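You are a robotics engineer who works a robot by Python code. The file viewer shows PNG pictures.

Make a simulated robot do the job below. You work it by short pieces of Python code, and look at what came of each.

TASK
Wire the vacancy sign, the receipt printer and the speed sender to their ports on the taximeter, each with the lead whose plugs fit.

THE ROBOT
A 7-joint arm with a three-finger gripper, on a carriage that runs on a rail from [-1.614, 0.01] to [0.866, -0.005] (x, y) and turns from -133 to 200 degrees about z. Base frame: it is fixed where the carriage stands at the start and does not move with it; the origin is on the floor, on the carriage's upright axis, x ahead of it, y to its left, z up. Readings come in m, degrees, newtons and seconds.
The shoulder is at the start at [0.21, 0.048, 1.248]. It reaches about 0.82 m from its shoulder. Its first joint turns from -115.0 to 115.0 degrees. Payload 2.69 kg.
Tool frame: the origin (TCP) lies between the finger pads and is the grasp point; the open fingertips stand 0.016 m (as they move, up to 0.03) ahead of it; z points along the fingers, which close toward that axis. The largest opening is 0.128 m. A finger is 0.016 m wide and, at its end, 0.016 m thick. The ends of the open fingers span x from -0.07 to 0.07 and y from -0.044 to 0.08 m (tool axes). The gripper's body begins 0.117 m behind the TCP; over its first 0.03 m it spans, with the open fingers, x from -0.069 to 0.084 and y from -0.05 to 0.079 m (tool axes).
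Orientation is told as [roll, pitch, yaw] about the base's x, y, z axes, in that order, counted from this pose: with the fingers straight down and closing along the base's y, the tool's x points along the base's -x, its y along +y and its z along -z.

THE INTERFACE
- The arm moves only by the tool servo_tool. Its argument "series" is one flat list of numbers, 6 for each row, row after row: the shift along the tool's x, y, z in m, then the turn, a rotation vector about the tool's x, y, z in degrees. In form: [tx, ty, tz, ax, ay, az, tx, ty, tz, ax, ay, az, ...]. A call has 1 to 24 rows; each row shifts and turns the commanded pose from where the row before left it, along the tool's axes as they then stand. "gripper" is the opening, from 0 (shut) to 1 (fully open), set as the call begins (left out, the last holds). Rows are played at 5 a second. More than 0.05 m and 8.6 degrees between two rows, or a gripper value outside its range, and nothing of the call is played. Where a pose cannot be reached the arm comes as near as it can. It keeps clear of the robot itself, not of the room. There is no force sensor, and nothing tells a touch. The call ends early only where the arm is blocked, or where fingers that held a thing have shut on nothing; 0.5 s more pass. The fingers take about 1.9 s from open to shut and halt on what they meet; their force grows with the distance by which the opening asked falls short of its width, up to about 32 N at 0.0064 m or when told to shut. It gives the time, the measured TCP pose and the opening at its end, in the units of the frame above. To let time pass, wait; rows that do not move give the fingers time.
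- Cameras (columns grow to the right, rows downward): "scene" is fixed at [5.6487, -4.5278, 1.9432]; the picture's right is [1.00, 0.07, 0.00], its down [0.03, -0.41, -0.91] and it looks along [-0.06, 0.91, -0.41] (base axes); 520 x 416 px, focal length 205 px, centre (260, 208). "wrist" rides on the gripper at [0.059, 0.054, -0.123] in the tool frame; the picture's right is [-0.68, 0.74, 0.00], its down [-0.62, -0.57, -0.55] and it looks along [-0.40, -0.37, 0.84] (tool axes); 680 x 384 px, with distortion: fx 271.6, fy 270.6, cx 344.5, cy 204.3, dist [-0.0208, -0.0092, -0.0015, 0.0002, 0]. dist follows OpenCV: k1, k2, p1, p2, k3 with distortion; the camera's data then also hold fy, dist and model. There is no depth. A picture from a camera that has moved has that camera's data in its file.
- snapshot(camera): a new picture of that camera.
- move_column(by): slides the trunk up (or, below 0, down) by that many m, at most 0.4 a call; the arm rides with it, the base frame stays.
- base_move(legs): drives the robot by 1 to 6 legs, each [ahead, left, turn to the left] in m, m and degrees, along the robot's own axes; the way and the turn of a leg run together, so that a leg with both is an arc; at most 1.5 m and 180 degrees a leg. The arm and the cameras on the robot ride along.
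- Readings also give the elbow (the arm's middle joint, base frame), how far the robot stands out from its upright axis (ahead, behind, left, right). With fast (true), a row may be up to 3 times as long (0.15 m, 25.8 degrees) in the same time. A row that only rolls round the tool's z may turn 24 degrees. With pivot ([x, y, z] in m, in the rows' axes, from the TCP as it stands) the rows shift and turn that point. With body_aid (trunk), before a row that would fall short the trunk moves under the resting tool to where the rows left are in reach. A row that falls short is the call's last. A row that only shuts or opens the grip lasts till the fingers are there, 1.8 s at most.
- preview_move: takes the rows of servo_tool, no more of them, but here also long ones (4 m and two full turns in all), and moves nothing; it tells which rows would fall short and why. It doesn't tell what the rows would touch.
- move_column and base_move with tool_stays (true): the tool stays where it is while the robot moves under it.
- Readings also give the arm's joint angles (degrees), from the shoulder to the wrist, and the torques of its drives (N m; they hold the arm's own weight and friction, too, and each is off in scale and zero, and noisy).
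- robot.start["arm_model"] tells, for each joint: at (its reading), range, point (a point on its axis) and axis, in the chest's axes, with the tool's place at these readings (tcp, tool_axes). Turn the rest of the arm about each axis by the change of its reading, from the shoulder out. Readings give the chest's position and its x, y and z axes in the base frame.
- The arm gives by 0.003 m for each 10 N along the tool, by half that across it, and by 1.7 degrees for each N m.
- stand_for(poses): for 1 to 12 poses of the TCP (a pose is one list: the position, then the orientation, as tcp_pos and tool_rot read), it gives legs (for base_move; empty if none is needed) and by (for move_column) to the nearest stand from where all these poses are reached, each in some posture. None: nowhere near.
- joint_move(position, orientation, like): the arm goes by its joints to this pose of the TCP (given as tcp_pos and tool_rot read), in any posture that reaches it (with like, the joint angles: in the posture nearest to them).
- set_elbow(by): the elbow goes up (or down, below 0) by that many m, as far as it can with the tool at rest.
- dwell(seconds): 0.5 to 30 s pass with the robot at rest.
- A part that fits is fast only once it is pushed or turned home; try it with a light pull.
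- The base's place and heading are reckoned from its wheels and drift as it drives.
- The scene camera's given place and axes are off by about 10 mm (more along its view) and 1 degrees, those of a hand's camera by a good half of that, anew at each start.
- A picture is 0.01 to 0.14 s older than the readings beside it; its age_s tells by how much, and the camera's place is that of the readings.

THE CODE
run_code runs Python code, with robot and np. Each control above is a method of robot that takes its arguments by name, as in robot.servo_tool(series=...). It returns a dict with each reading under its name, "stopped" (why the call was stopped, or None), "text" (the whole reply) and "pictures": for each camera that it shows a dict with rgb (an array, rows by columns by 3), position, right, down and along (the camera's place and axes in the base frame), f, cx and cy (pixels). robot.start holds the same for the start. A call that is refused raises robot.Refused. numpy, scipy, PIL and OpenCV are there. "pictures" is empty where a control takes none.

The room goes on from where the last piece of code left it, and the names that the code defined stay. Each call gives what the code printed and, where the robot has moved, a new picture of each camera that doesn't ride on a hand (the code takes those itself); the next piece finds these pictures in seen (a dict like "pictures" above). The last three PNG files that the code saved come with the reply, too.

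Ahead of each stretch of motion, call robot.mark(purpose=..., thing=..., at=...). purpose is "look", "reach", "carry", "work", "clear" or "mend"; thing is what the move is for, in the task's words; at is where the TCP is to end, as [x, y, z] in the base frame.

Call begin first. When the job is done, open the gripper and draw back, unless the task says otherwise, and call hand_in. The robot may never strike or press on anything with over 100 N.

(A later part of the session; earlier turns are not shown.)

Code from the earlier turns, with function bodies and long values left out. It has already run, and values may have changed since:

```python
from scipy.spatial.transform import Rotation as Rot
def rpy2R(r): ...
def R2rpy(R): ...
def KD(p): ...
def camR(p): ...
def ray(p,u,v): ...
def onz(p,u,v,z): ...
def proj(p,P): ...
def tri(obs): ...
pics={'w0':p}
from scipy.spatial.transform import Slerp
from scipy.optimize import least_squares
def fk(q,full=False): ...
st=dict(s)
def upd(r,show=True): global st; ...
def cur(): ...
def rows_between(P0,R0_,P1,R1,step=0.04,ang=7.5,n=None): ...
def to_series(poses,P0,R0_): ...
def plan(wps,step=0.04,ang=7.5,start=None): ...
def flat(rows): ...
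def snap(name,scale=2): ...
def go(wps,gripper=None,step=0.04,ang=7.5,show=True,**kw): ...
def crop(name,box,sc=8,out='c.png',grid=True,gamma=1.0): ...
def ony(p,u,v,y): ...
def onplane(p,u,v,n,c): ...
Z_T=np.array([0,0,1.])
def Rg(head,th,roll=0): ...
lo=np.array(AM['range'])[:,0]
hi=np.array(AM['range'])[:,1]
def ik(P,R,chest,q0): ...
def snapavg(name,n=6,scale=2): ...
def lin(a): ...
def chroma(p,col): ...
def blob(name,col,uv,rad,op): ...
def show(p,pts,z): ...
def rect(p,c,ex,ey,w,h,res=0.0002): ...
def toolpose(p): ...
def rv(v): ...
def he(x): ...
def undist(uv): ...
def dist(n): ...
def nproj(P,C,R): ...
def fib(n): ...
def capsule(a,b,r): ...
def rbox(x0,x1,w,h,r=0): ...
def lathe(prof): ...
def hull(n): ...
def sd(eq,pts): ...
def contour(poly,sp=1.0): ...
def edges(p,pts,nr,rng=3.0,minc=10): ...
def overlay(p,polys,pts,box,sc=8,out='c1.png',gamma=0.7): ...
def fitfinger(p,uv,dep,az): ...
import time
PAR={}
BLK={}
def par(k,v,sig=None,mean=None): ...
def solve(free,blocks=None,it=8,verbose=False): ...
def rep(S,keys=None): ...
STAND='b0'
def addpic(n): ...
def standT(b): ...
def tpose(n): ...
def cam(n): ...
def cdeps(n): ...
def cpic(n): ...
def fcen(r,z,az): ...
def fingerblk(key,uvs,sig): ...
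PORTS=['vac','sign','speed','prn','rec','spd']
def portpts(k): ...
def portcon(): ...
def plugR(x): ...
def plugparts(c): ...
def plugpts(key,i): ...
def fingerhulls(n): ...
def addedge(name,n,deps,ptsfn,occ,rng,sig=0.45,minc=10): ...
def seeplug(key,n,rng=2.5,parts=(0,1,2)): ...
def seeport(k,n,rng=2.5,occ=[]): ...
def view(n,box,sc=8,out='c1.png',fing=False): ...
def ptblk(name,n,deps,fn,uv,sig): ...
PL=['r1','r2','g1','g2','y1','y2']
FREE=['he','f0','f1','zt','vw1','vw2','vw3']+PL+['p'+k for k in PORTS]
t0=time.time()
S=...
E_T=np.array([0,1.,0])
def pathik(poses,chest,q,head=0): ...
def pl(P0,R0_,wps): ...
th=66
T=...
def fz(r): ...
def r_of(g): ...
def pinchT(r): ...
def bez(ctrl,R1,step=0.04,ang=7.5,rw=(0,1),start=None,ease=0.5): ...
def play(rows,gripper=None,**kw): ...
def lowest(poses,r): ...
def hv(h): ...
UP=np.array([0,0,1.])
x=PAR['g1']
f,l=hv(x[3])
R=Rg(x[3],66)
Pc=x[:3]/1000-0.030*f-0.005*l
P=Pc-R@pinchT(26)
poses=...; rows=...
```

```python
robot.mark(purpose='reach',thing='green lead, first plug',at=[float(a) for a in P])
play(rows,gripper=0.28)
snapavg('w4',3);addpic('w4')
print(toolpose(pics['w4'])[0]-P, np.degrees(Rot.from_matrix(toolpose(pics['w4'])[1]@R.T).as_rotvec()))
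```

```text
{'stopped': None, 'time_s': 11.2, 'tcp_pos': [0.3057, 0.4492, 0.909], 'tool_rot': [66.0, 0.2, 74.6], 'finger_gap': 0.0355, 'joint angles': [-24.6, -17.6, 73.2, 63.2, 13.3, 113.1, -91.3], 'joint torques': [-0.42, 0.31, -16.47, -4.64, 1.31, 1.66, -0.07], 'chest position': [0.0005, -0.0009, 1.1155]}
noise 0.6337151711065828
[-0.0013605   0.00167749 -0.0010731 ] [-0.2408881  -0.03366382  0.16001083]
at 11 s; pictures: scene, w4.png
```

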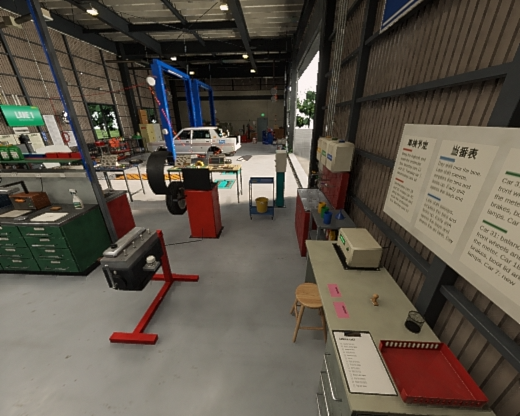

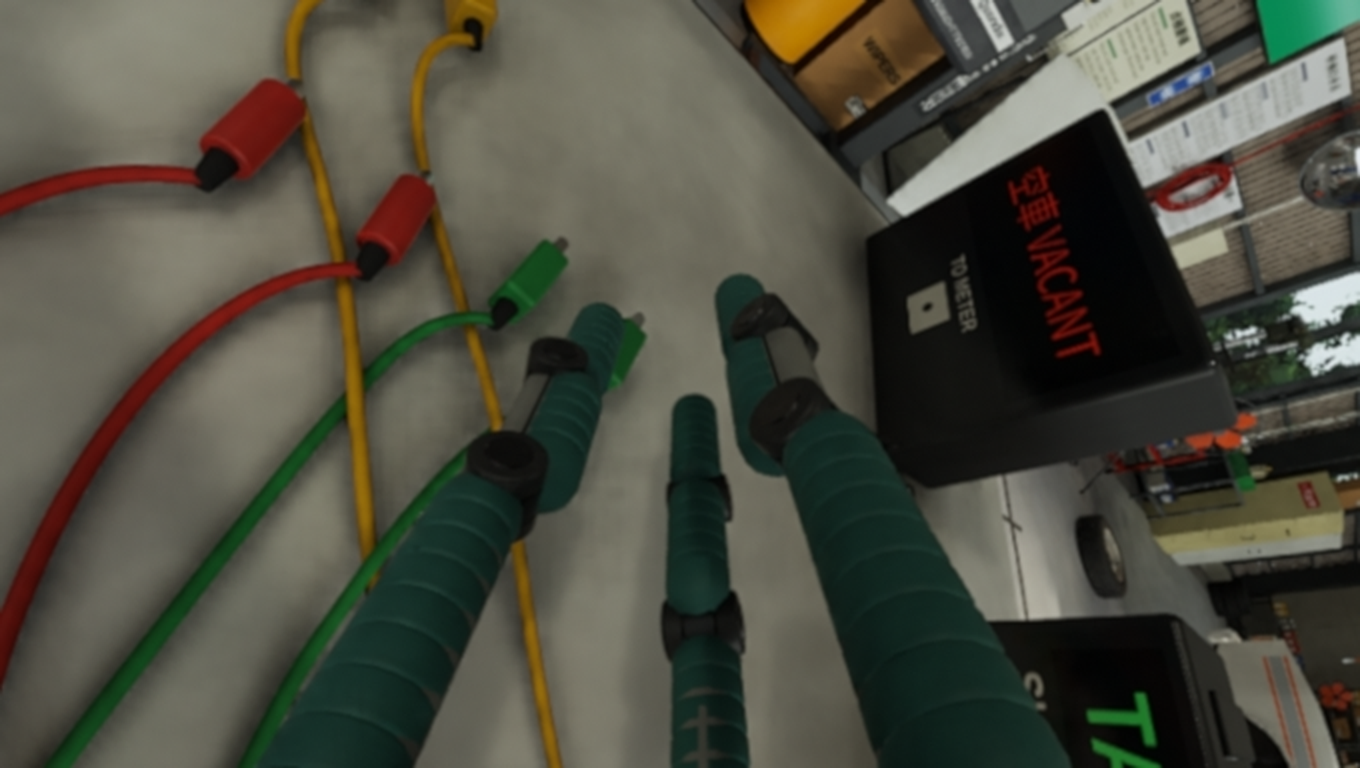

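```python
def seefing(n,key=None,use=True,azs=(90,-30,210)):
    p=pics[n];key=key or 'f'+n;r=p['gap']*500+8.1;par(key,[r,fz(r)],[1.0,4]);p['fk']=key;t,Rc=he(PAR['he']);uvs={};sg={}
    for az in azs:
        c0=fcen(*PAR[key],az);x=np.zeros(2)
        def mod(x): c=c0+Rc[:,:2]@x/1000;return hull(nproj(capsule(c,c-0.018*Z_T,0.00783),t,Rc))
        for rng in (3,1.5):
            pts,nr=contour(mod(x)[0]);c=c0+Rc[:,:2]@x/1000;a,b=nproj([c,c-0.018*Z_T],t,Rc);ok=(pts-a)@(b-a)/((b-a)@(b-a))<(0.5 if az!=90 else 0.0)
            e=edges(p,pts[ok],nr[ok],rng);o=least_squares(lambda x:sd(mod(x)[1],e),x,loss='cauchy',f_scale=0.25);x=o.x
        uvs[az]=dist(nproj(c0+Rc[:,:2]@x/1000,t,Rc))[0];sg[az]=0.2;print(az,np.round(x,2),np.round(uvs[az],2),len(e),round(np.std(o.fun),2))
    p['fuv']=uvs
    if use: fingerblk(key,uvs,sg)
    return key
seefing('w4')
for rng in (4,2,1.5):
    for k in ('r1','r2','g1','g2','y1'): seeplug(k,'w4',rng,parts=(0,) if rng>3 else (0,1,2))
    seeport('vac','w4',rng)
    FREE=['he','f0','f1','fw4','zt','vw1','vw2','vw3','vw4','plate','dr','dg','dy']+PL+['p'+k for k in PORTS]
    S=solve(FREE,it=6,verbose=True)
print();rep(S)
view('w4',(90,0,340,210),6,'c1.png');crop('w4',(235,110,335,200),12,'c2.png',gamma=.7);view('w4',(430,120,500,190),10,'c3.png')
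```

```text
90 [-0.17 -0.1 ] [369.71 149.66] 42 0.1
-30 [ 0.   -0.23] [299.26 163.5 ] 39 0.17
210 [-0.14 -0.05] [346.66 207.72] 51 0.14
927.4 1.301 | 436.5 1.396 | 373.0 0.511 | 365.1 0.23 | 363.8 0.91 | 363.4 0.141 | 374.2 0.488 | 357.9 0.295 | 355.2 0.237 | 354.6 0.089 | 354.5 0.2 | 354.3 0.045 | 344.2 0.281 | 342.1 0.171 | 341.8 0.078 | 341.7 0.077 | 341.6 0.051 | 341.6 0.015 | 
he [-2.17, 2.25, -7.44, -0.1, 0.26, -0.41] ± [0.3, 0.33, 0.84, 0.08, 0.07, 0.05]
f0 [72.06, 12.54] ± [0.28, 0.87]
f1 [30.47, 26.87] ± [0.14, 0.89]
fw4 [25.93, 26.59] ± [0.13, 0.89]
zt [850.42] ± [0.84]
vw1 [-0.14, 0.18, 0.7, 0.01, 0.08, -0.08] ± [0.45, 0.47, 0.52, 0.07, 0.06, 0.05]
vw2 [-0.02, 0.59, -0.47, -0.04, -0.02, 0.06] ± [0.4, 0.39, 0.41, 0.07, 0.06, 0.05]
vw3 [-0.37, -0.16, 0.22, -0.06, -0.02, 0.04] ± [0.35, 0.45, 0.46, 0.08, 0.09, 0.07]
vw4 [0.55, -0.38, -0.44, 0.08, -0.04, -0.03] ± [0.45, 0.43, 0.44, 0.08, 0.09, 0.07]
plate [33.07, 27.13] ± [0.12, 0.11]
dr [28.51, 12.78, 11.5, 7.83, 4.87, 5.5, 9.97] ± [0.15, 0.04, 1.5, 0.15, 0.12, 0.7, 0.14]
dg [27.35, 17.16, 11.54, 7.88, 12.91, 3.77, 9.84] ± [0.16, 0.25, 0.05, 0.2, 0.45, 0.14, 0.15]
dy [27.52, 17.22, 13.46, 11.47, 11.94, 7.65, 10.33] ± [0.28, 0.23, 0.07, 0.5, 0.6, 0.25, 0.25]
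r1 [248.53, 372.77, 856.58, 175.9, 0.85, -0.01] ± [0.52, 0.4, 0.78, 0.16, 0.56, 0.3]
r2 [245.96, 332.35, 856.49, 176.33, 0.03, -0.08] ± [0.53, 0.42, 0.78, 0.22, 0.57, 0.3]
g1 [256.62, 457.04, 858.99, 164.41, 0.15, 89.82] ± [0.54, 0.43, 0.8, 0.16, 0.28, 0.22]
g2 [245.85, 418.63, 858.81, 164.19, -0.21, 89.24] ± [0.53, 0.4, 0.78, 0.14, 0.27, 0.19]
y1 [138.65, 351.44, 859.08, 202.97, 0.03, 89.98] ± [0.72, 0.44, 0.82, 0.24, 0.27, 0.26]
y2 [154.83, 314.97, 859.16, 202.72, -0.1, 89.87] ± [0.67, 0.45, 0.81, 0.26, 0.27, 0.26]
pvac [129.87, 659.19, 894.22, -0.33] ± [0.95, 0.9, 1.04, 0.11]
psign [374.88, 657.97, 893.72, -0.35] ± [0.64, 1.09, 1.33, 0.12]
pspeed [449.89, 657.47, 893.69, -0.35] ± [0.66, 1.09, 1.33, 0.1]
pprn [524.93, 657.03, 893.7, -0.34] ± [0.74, 1.1, 1.34, 0.12]
prec [740.28, 655.99, 893.5, -0.35] ± [1.39, 1.41, 1.67, 0.11]
pspd [948.75, 653.81, 894.24, -0.36] ± [2.39, 1.68, 1.94, 0.11]
at 11 s; pictures: c1.png, c2.png, c3.png
```

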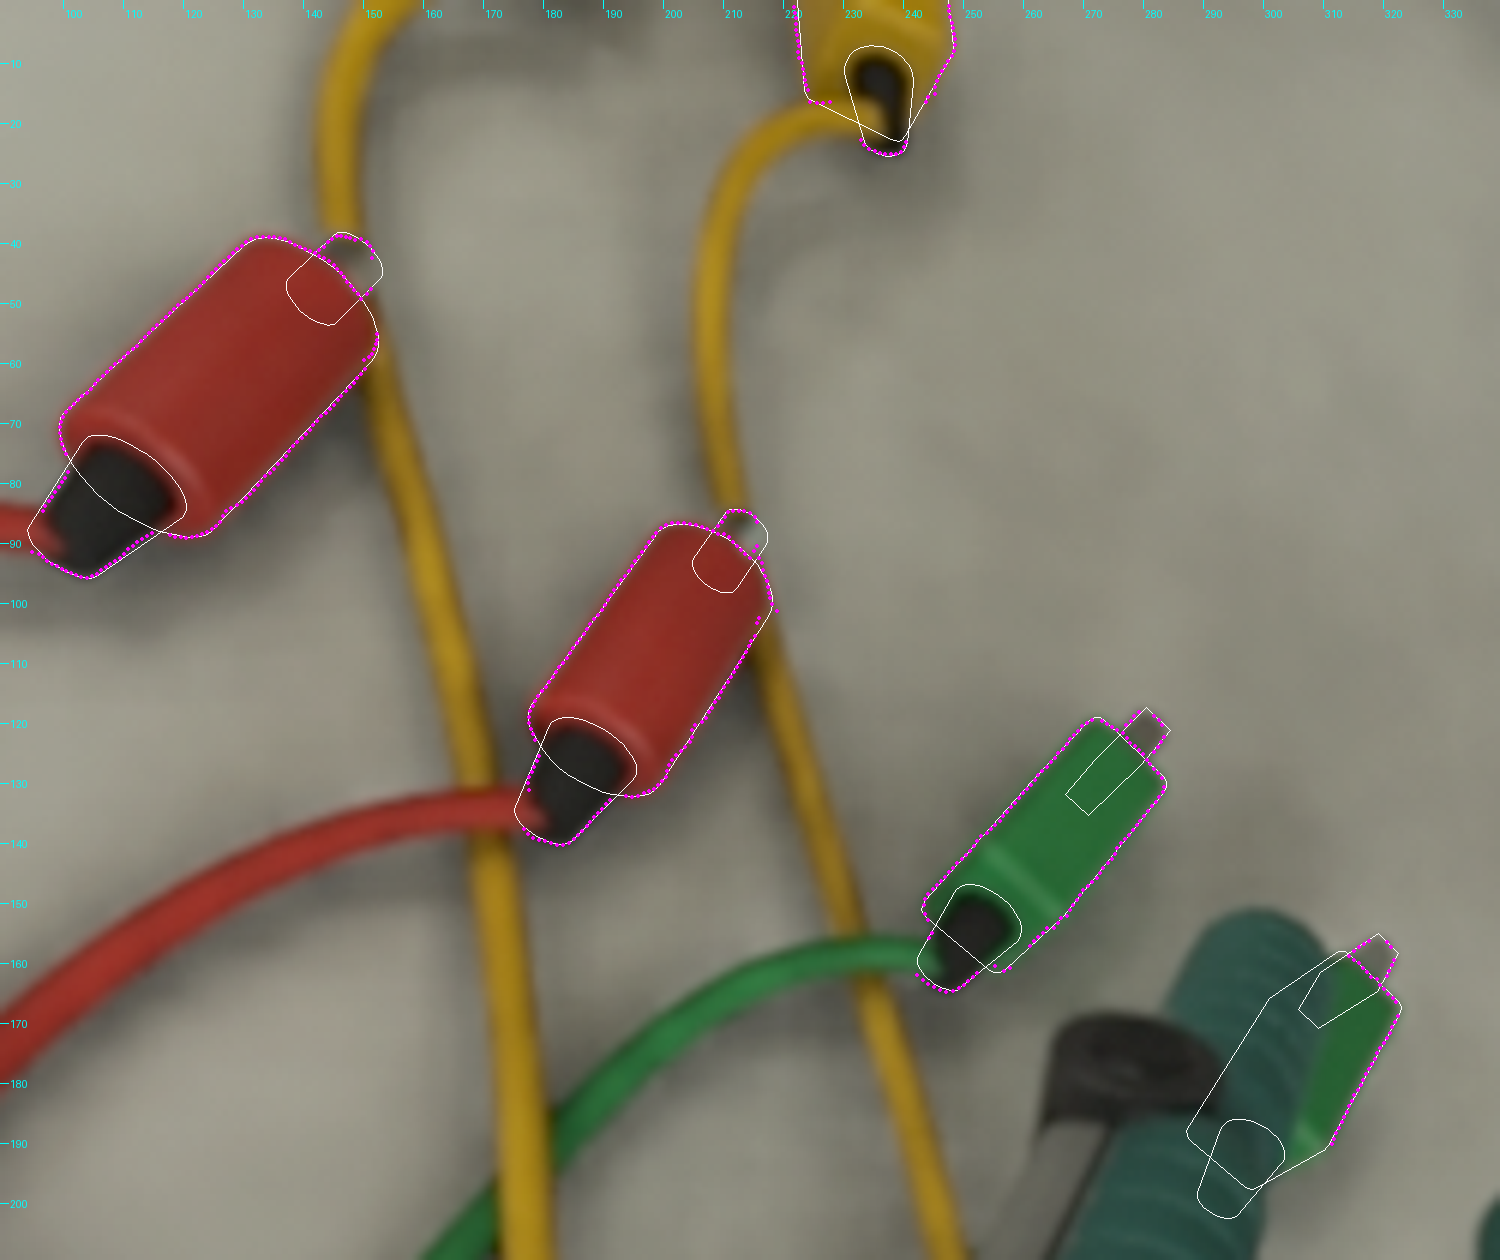

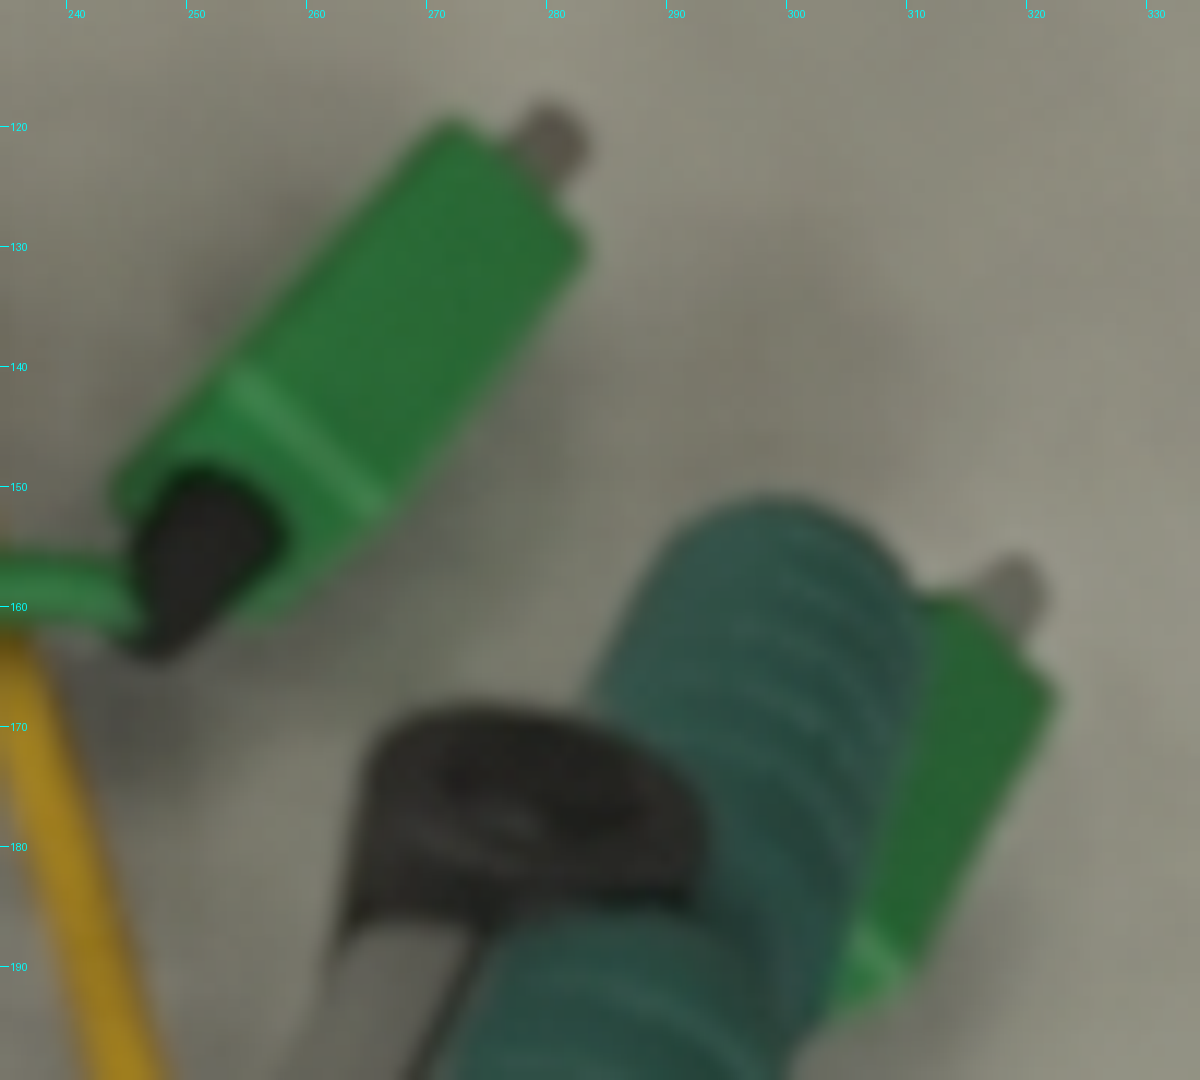

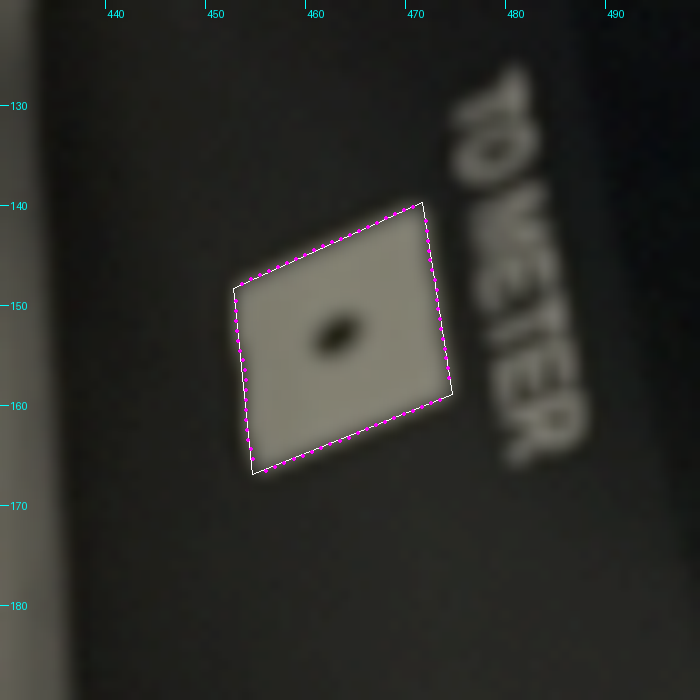

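```python
LAST=['w4',st['time_s']]
def cur():
    if LAST[1]==st['time_s']: return tpose(LAST[0])
    Rb,tb=standT(STAND);return Rb@np.array(st['tcp_pos'])+tb,Rb@rpy2R(st['tool_rot'])
def look(n,scale=2):
    snapavg(n,3,scale);addpic(n);LAST[:]=[n,st['time_s']]
def err(P,R):
    a,b=cur();print('pose err mm',np.round((a-P)*1000,2),'deg',np.round(np.degrees(Rot.from_matrix(b@R.T).as_rotvec()),2))
def tippath(key,R,r=25.9,d=0.014):
    x=PAR[key];f,l=hv(x[3]);L,W,H=PAR['d'+key[0]][:3];o=x[:3]/1000-d*f;o[2]=PAR['zt'][0]/1000
    A=fcen(r,fz(r),-30);q=H+8;pts=[(-H/2-12,22),(-H/2-11.5,15),(-H/2-11,11.5),(-H/2-8,13.5)]
    for ph,hc in ((15,12.4),(30,11),(45,9.7),(62,8.3),(85,7.5)):
        a=np.radians(ph);pts.append((H/2-q*np.cos(a)+hc*np.sin(a),q*np.sin(a)+hc*np.cos(a)))
    sc=H/2+W/2-0.866*r;pts+=[(pts[-1][0]-3,q+4),(sc+5,q+4),(sc,q+1)]
    print(np.round(pts,1).tolist())
    return [(o-l*s_/1000+UP*h/1000-R@A-f*(0.006 if i==len(pts)-1 else 0.003 if i==len(pts)-2 else 0),R) for i,(s_,h) in enumerate(pts)]
R=Rg(PAR['g1'][3],66)
poses=tippath('g1',R)
robot.mark(purpose='work',thing='green lead, first plug: roll it flat',at=[float(a) for a in poses[-1][0]])
play(to_series(poses,*cur()))
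look('w5');pics['w5']['fk']='fw4';err(*poses[-1])
```

```text
[[-17.8, 22.0], [-17.3, 15.0], [-16.8, 11.5], [-13.8, 13.5], [-9.9, 17.0], [-5.7, 19.3], [-1.2, 20.7], [3.9, 21.1], [11.5, 20.1], [8.5, 23.5], [-3.1, 23.5], [-8.1, 20.5]]
{'stopped': None, 'time_s': 13.8, 'tcp_pos': [0.2985, 0.4608, 0.8949], 'tool_rot': [66.2, -0.2, 74.4], 'finger_gap': 0.0355, 'joint angles': [-25.8, -17.5, 75.7, 61.1, 15.1, 111.8, -90.8], 'joint torques': [-1.37, 0.63, -16.41, -5.45, 1.15, 1.84, -0.15], 'chest position': [0.0006, -0.0009, 1.1155]}
noise 0.9555793221555386
pose err mm [0.65 0.29 1.54] deg [ 0.18  0.05 -0.03]
at 14 s; pictures: scene, w5.png
```

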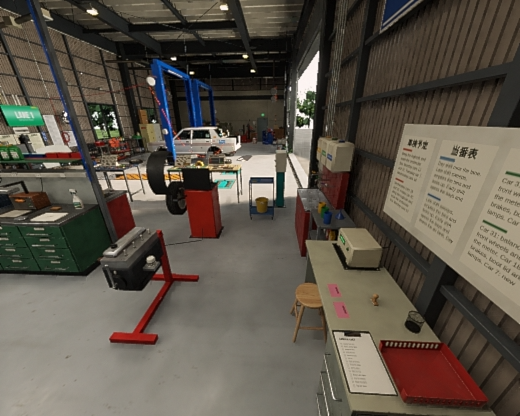

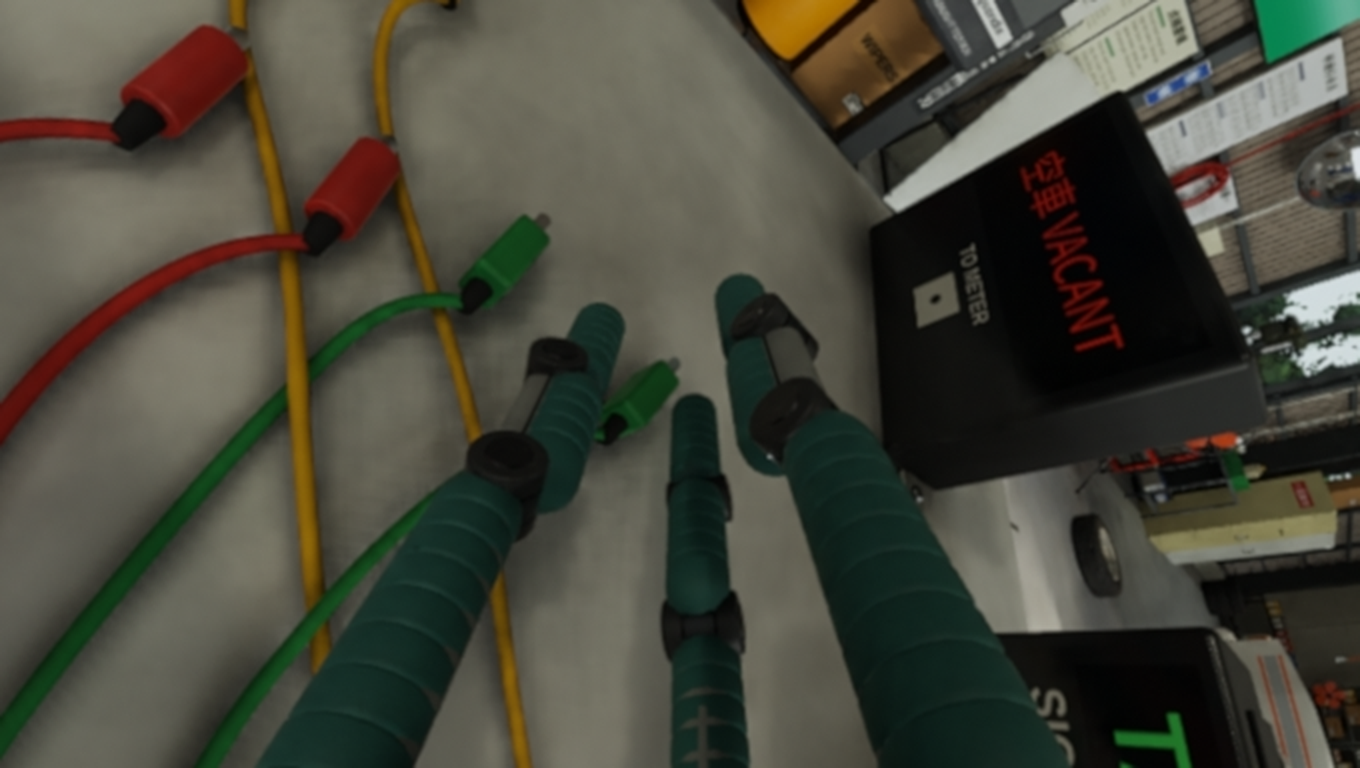

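```python
def flatcon(key,roll):
    d='d'+key[0];BLK['z'+key]=([key,'zt',d],lambda:np.array([(PAR[key][2]-PAR[d][1 if (roll or key[0]=='r') else 2]/2-PAR['zt'][0])/0.3]))
def newplug(key,n,uvf,uvb,roll,sigp=.5,sigr=.5):
    q=cpic(n);D=PAR['d'+key[0]];z=PAR['zt'][0]+D[1 if (roll or key[0]=='r') else 2]/2
    a=onz(q,*uvf,z/1000)*1000;b=onz(q,*uvb,z/1000)*1000;d=(a-b)/np.linalg.norm(a-b);print('len',np.linalg.norm(a-b))
    X=b+d*(D[0]+D[6]);par(key,[*X,np.degrees(np.arctan2(d[1],d[0]))%360,0,roll],[30,30,30,20,sigp,sigr]);flatcon(key,roll)
    for rng in (4,2.5,1.5):
        seeplug(key,n,rng);S=solve([key],it=5)
    rep(S)
for rng in (3,1.5):
    for k in ('r1','r2','g2'): seeplug(k,'w5',rng)
    seeport('vac','w5',rng);S=solve(['vw5'])
rep(S);err(*poses[-1])
newplug('g1a','w5',(336,184),(304,219),90,2,10)
view('w5',(220,95,360,235),7,'c1.png');crop('w5',(280,160,360,240),12,'c2.png',gamma=.7)
```

```text
vw5 [-0.36, 0.61, 0.15, 0.08, -0.05, -0.1] ± [0.04, 0.03, 0.11, 0.03, 0.07, 0.02]
pose err mm [0.29 0.9  1.7 ] deg [ 0.26 -0.   -0.13]
len 44.805425845668736
g1a [268.86, 479.76, 858.89, 151.97, 1.31, 90.68] ± [0.31, 0.26, 0.3, 0.32, 1.06, 0.6]
at 14 s; pictures: c1.png, c2.png
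```

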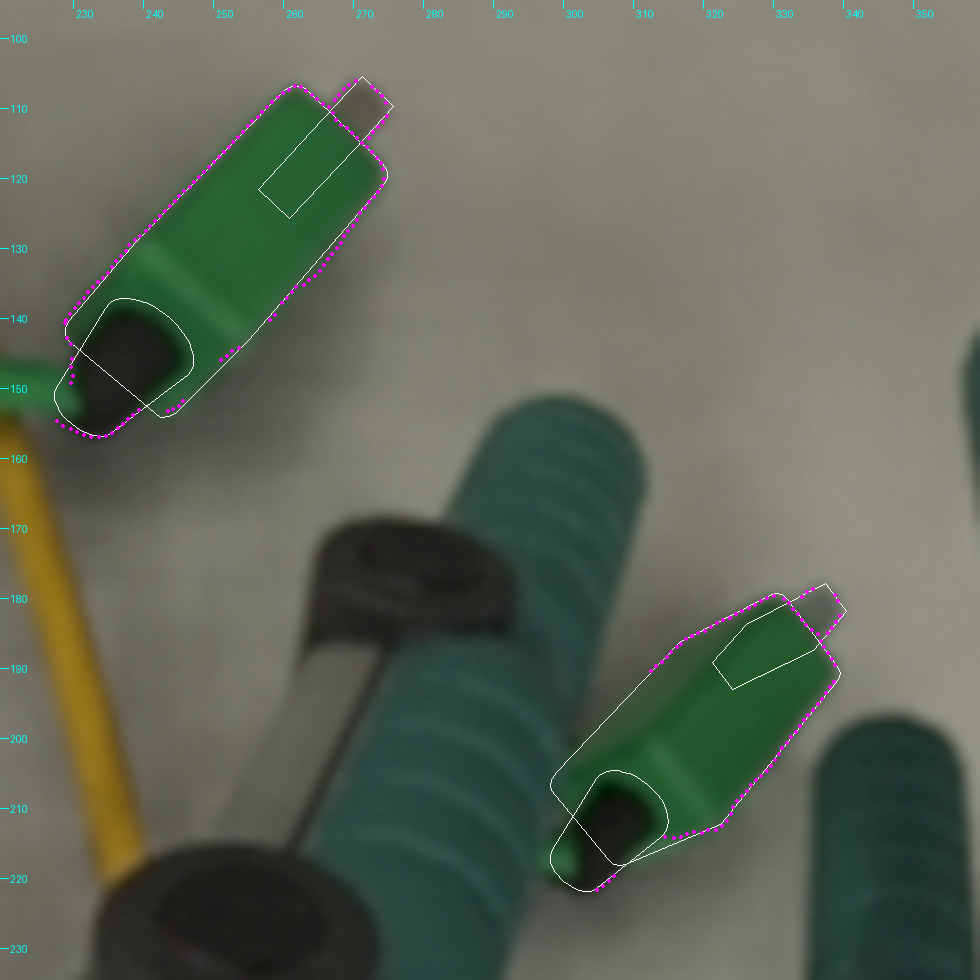

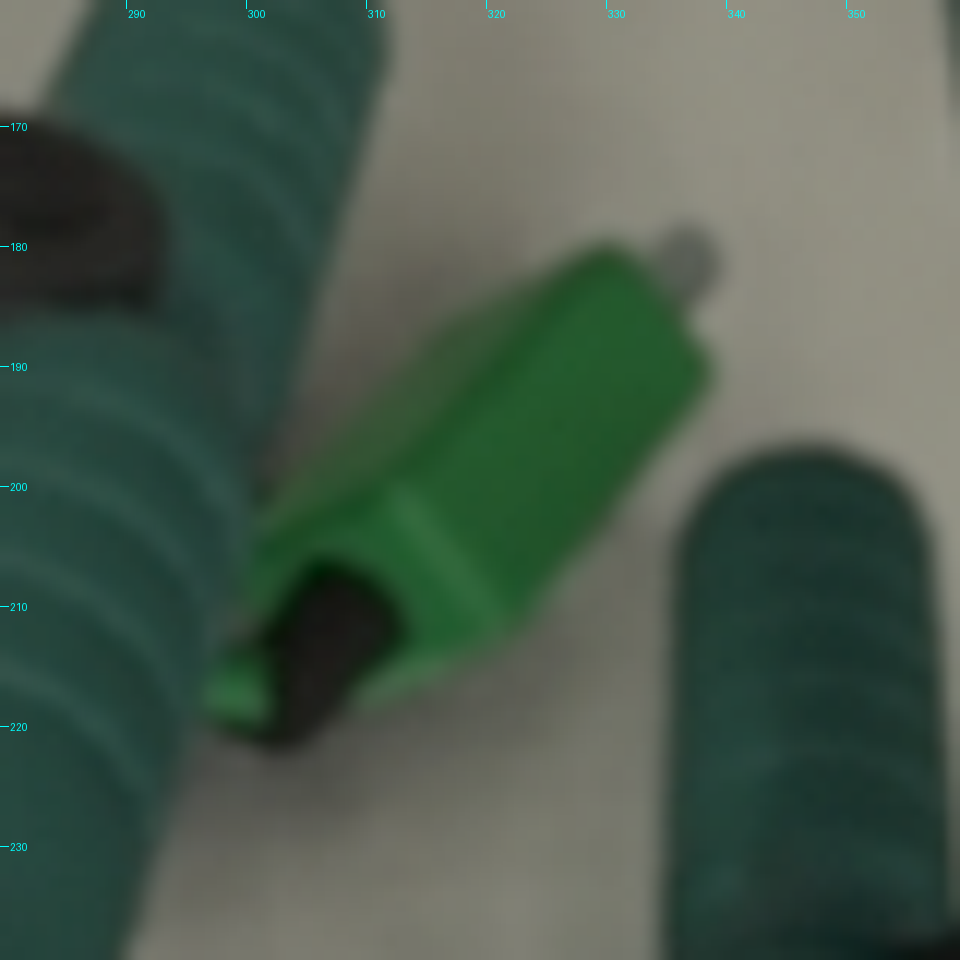

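```python
CMD=[poses[-1][0]+np.array([0.5,-0.6,1.7])/1000,poses[-1][1]]
def play(rows,gripper=None,**kw):
    for i in range(0,len(rows),24):
        a=dict(series=flat(rows[i:i+24]),**kw)
        if gripper is not None and i==0: a['gripper']=gripper
        r=upd(robot.servo_tool(**a))
        for w_ in rows[i:i+24]: CMD[0]=CMD[0]+CMD[1]@np.array(w_[:3]);CMD[1]=CMD[1]@rv(w_[3:])
        if r['stopped'] or 'short' in r['text']: print(r['text']);break
    return r
def grasppose(key,th=70,d=18,h=10):
    x=PAR[key];f,l=hv(x[3]);D=PAR['d'+key[0]];r=((D[1] if key[0]=='r' else D[2])/2+7.8)/0.866-0.5
    R=Rg(x[3],th);Pc=x[:3]/1000-d/1000*f;Pc[2]=(PAR['zt'][0]+h)/1000
    return Pc-R@pinchT(r),R,r
P,R,rr=grasppose('g1a');print(P-cur()[0],rr)
print(lowest([(P,R)],25.9),lowest([(P,R)],20),lowest([(P,R)],rr))
```

```text
[ 0.00370982  0.00086856 -0.01965577] 15.167888505155549
[(-3, 18)] [(0, 18)] [(2, 18)]
at 14 s; pictures: none, as the robot has not moved
```

```python
P,R,rr=grasppose('g1a',h=12)
f,l=hv(PAR['g1a'][3])
rows,poses=bez([P+[0,0,0.018]-0.004*f,P+[0,0,0.008],P],R,rw=(0,0.6),step=0.007,ang=5)
print(len(rows))
robot.mark(purpose='reach',thing='green lead, first plug',at=[float(a) for a in P])
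play(rows,gripper=0.2)
look('w6');seefing('w6');err(P,R);err(*CMD)
for rng in (3,1.5):
    for k in ('r1','r2','g2'): seeplug(k,'w6',rng)
    seeport('vac','w6',rng);S=solve(['vw6','fw6'])
rep(S);err(P,R);err(*CMD)
seeplug('g1a','w6',2);view('w6',(270,120,400,240),8,'c1.png')
```

```text
5
{'stopped': None, 'time_s': 15.2, 'tcp_pos': [0.3028, 0.4632, 0.8771], 'tool_rot': [69.9, 0.3, 62.2], 'finger_gap': 0.0257, 'joint angles': [-22.9, -17.2, 74.8, 75.5, 30.5, 99.8, -92.8], 'joint torques': [-1.12, 0.62, -15.42, -4.59, 0.9, 1.59, -0.08], 'chest position': [0.0005, -0.001, 1.1156]}
noise 1.5839281937567213
90 [-0.21 -0.28] [363.42 155.15] 41 0.13
-30 [ 0.19 -0.46] [307.08 166.08] 53 0.32
210 [ 0.02 -0.36] [345.38 202.26] 20 0.42
pose err mm [ 1.2  -0.05 -0.54] deg [-0.42  0.    0.09]
pose err mm [ 0.99  1.53 -0.54] deg [-0.17  0.   -0.04]
vw6 [-0.78, -1.1, 0.51, 0.06, -0.06, -0.14] ± [0.03, 0.02, 0.1, 0.03, 0.06, 0.01]
fw6 [20.88, 26.06] ± [0.08, 0.18]
pose err mm [ 0.42 -1.15 -0.02] deg [-0.37 -0.05 -0.05]
pose err mm [ 0.21  0.42 -0.02] deg [-0.11 -0.06 -0.18]
at 15 s; pictures: scene, w6.png, c1.png
```

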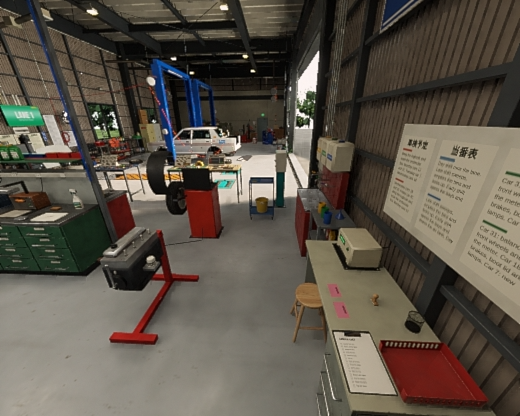

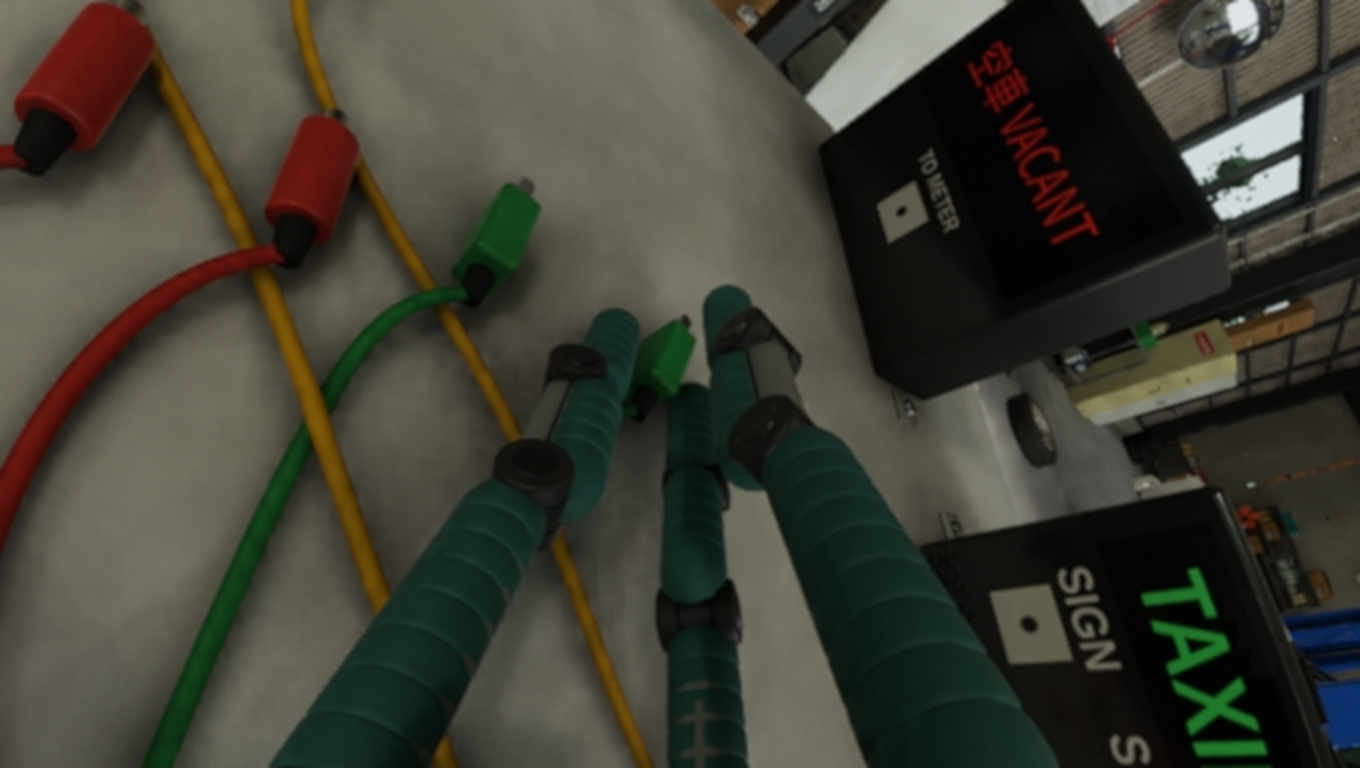

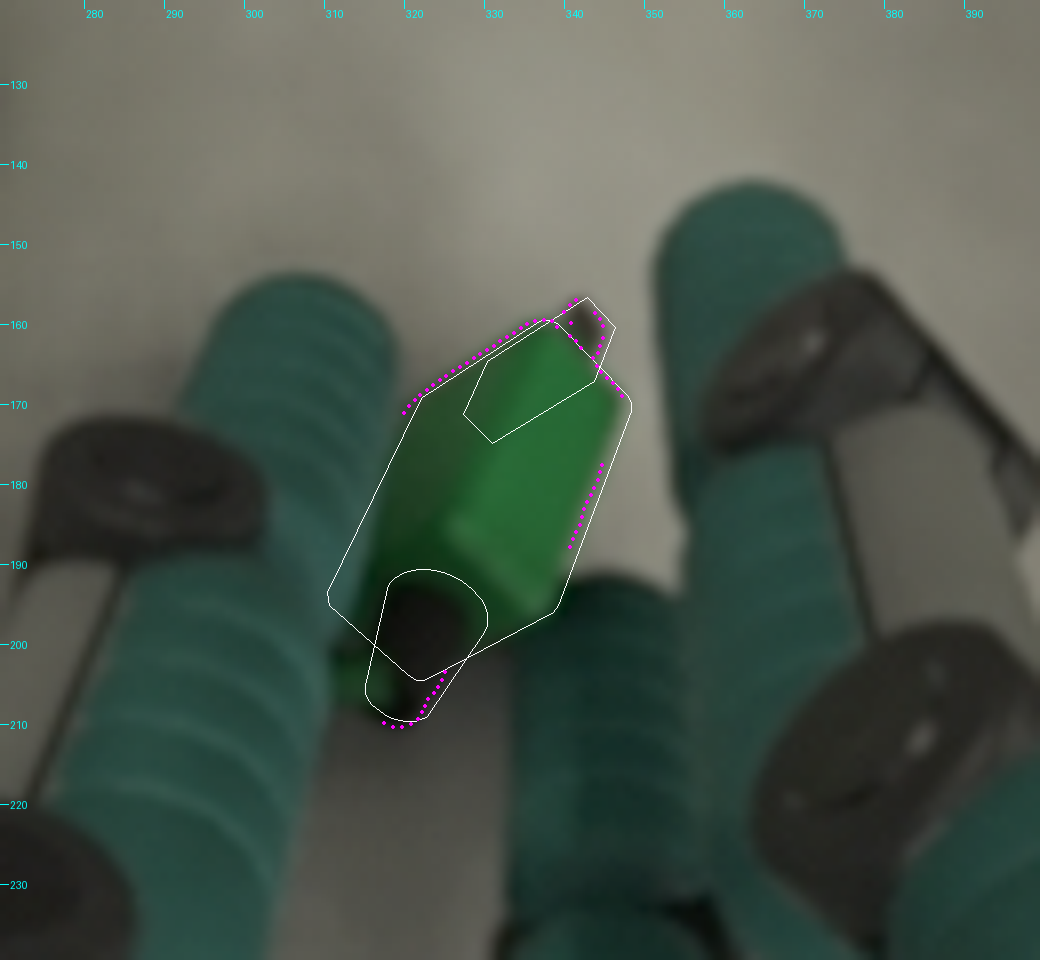

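```python
for rng in (3,1.5):
    seeport('sign','w6',rng);seeplug('g1a','w6',rng)
    FREE=['he','f0','f1','fw4','fw6','zt','vw1','vw2','vw3','vw4','vw5','vw6','plate','dr','dg','dy','g1a']+PL+['p'+k for k in PORTS]
    S=solve(FREE,it=5,verbose=True)
print();rep(S);err(*CMD)
def fz(r): return PAR['f1'][1]+0.0-54.5+np.sqrt(54.5**2-(r-33)**2)
print([(PAR[k][0],PAR[k][1],fz(PAR[k][0])) for k in ('f0','f1','fw4','fw6')])
play([[0]*6],gripper=0.0)
look('w7');seefing('w7',use=False)
crop('w7',(270,120,400,240),8,'c1.png',gamma=.7)
```

```text
769.0 1.674 | 604.8 0.582 | 592.1 0.487 | 589.9 0.306 | 589.3 0.106 | 590.6 0.093 | 590.3 0.175 | 590.4 0.045 | 590.3 0.083 | 590.0 0.124 | 
he [-1.76, 2.2, -7.85, -0.11, 0.36, -0.38] ± [0.25, 0.27, 0.62, 0.06, 0.06, 0.04]
f0 [72.26, 12.57] ± [0.23, 0.66]
f1 [30.55, 26.9] ± [0.13, 0.69]
fw4 [26.01, 26.61] ± [0.12, 0.69]
fw6 [20.94, 26.08] ± [0.11, 0.69]
zt [849.97] ± [0.61]
vw1 [-0.05, 0.1, 0.97, 0.05, 0.1, -0.06] ± [0.44, 0.46, 0.51, 0.07, 0.06, 0.05]
vw2 [0.26, 0.45, -0.33, 0.02, -0.0, 0.08] ± [0.39, 0.36, 0.39, 0.07, 0.06, 0.05]
vw3 [-0.08, -0.09, 0.07, -0.03, -0.01, 0.04] ± [0.29, 0.43, 0.38, 0.08, 0.08, 0.07]
vw4 [0.85, -0.02, -0.59, 0.06, -0.06, 0.02] ± [0.3, 0.25, 0.3, 0.06, 0.08, 0.05]
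vw5 [-0.07, 1.03, -0.01, 0.04, -0.05, -0.04] ± [0.3, 0.25, 0.31, 0.06, 0.08, 0.05]
vw6 [-0.45, -0.66, 0.26, -0.0, 0.01, -0.08] ± [0.29, 0.26, 0.33, 0.06, 0.07, 0.05]
plate [32.82, 26.9] ± [0.08, 0.07]
dr [28.57, 12.91, 11.5, 7.53, 4.85, 5.5, 9.96] ± [0.11, 0.03, 1.5, 0.11, 0.08, 0.7, 0.07]
dg [27.38, 17.45, 11.58, 7.73, 12.95, 3.93, 10.19] ± [0.14, 0.18, 0.04, 0.18, 0.35, 0.1, 0.12]
dy [27.44, 17.33, 13.46, 11.52, 11.95, 7.66, 10.32] ± [0.28, 0.23, 0.07, 0.5, 0.6, 0.25, 0.25]
g1a [266.78, 482.16, 856.14, 152.85, -0.87, 90.97] ± [0.58, 0.49, 0.67, 0.28, 0.65, 0.51]
r1 [248.7, 372.87, 856.31, 176.06, 0.47, -0.08] ± [0.45, 0.29, 0.55, 0.09, 0.38, 0.3]
r2 [246.34, 332.49, 856.43, 176.33, -0.1, -0.12] ± [0.46, 0.32, 0.56, 0.16, 0.4, 0.3]
g1 [256.77, 457.43, 858.59, 164.41, 0.14, 89.76] ± [0.47, 0.32, 0.57, 0.16, 0.28, 0.22]
g2 [246.05, 418.89, 858.54, 164.1, -0.3, 89.37] ± [0.46, 0.29, 0.54, 0.1, 0.24, 0.15]
y1 [138.94, 351.61, 858.89, 203.0, 0.07, 89.96] ± [0.62, 0.34, 0.59, 0.24, 0.27, 0.26]
y2 [155.1, 315.07, 858.91, 202.71, -0.1, 89.87] ± [0.58, 0.35, 0.59, 0.26, 0.27, 0.26]
pvac [130.46, 659.32, 894.65, 0.01] ± [0.76, 0.69, 0.66, 0.16]
psign [375.69, 658.16, 894.37, -0.33] ± [0.56, 0.68, 0.64, 0.11]
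pspeed [450.64, 657.67, 894.36, -0.34] ± [0.6, 0.7, 0.64, 0.09]
pprn [525.73, 657.25, 894.38, -0.33] ± [0.68, 0.73, 0.64, 0.11]
prec [740.87, 655.66, 895.03, -0.35] ± [1.21, 1.08, 1.01, 0.11]
pspd [949.52, 653.58, 895.78, -0.36] ± [2.04, 1.35, 1.25, 0.11]
pose err mm [ 0.55  0.87 -0.27] deg [-0.17  0.01 -0.11]
[(np.float64(72.26266190462684), np.float64(12.574573928088085), np.float64(10.198263487972095)), (np.float64(30.550332538042614), np.float64(26.900202953561543), np.float64(26.845121259366973)), (np.float64(26.006013019852322), np.float64(26.608147514924458), np.float64(26.449570629062837)), (np.float64(20.940695763065946), np.float64(26.08168330080146), np.float64(25.54926862099416))]
{'stopped': None, 'time_s': 20.9, 'tcp_pos': [0.302, 0.46, 0.8778], 'tool_rot': [69.9, 0.3, 62.2], 'finger_gap': 0.0145, 'joint angles': [-22.8, -17.2, 74.7, 75.8, 30.5, 99.7, -92.9], 'joint torques': [-0.31, 0.53, -15.89, -4.31, 1.01, 1.84, -0.13], 'chest position': [0.0005, -0.0009, 1.1155]}
noise 1.265759704191687
90 [-0.31 -0.34] [356.35 161.59] 35 0.09
-30 [ 0.19 -0.64] [315.59 169.21] 51 0.21
210 [ 0.05 -0.48] [343.67 196.17] 10 0.08
at 22 s; pictures: scene, w7.png, c1.png
```

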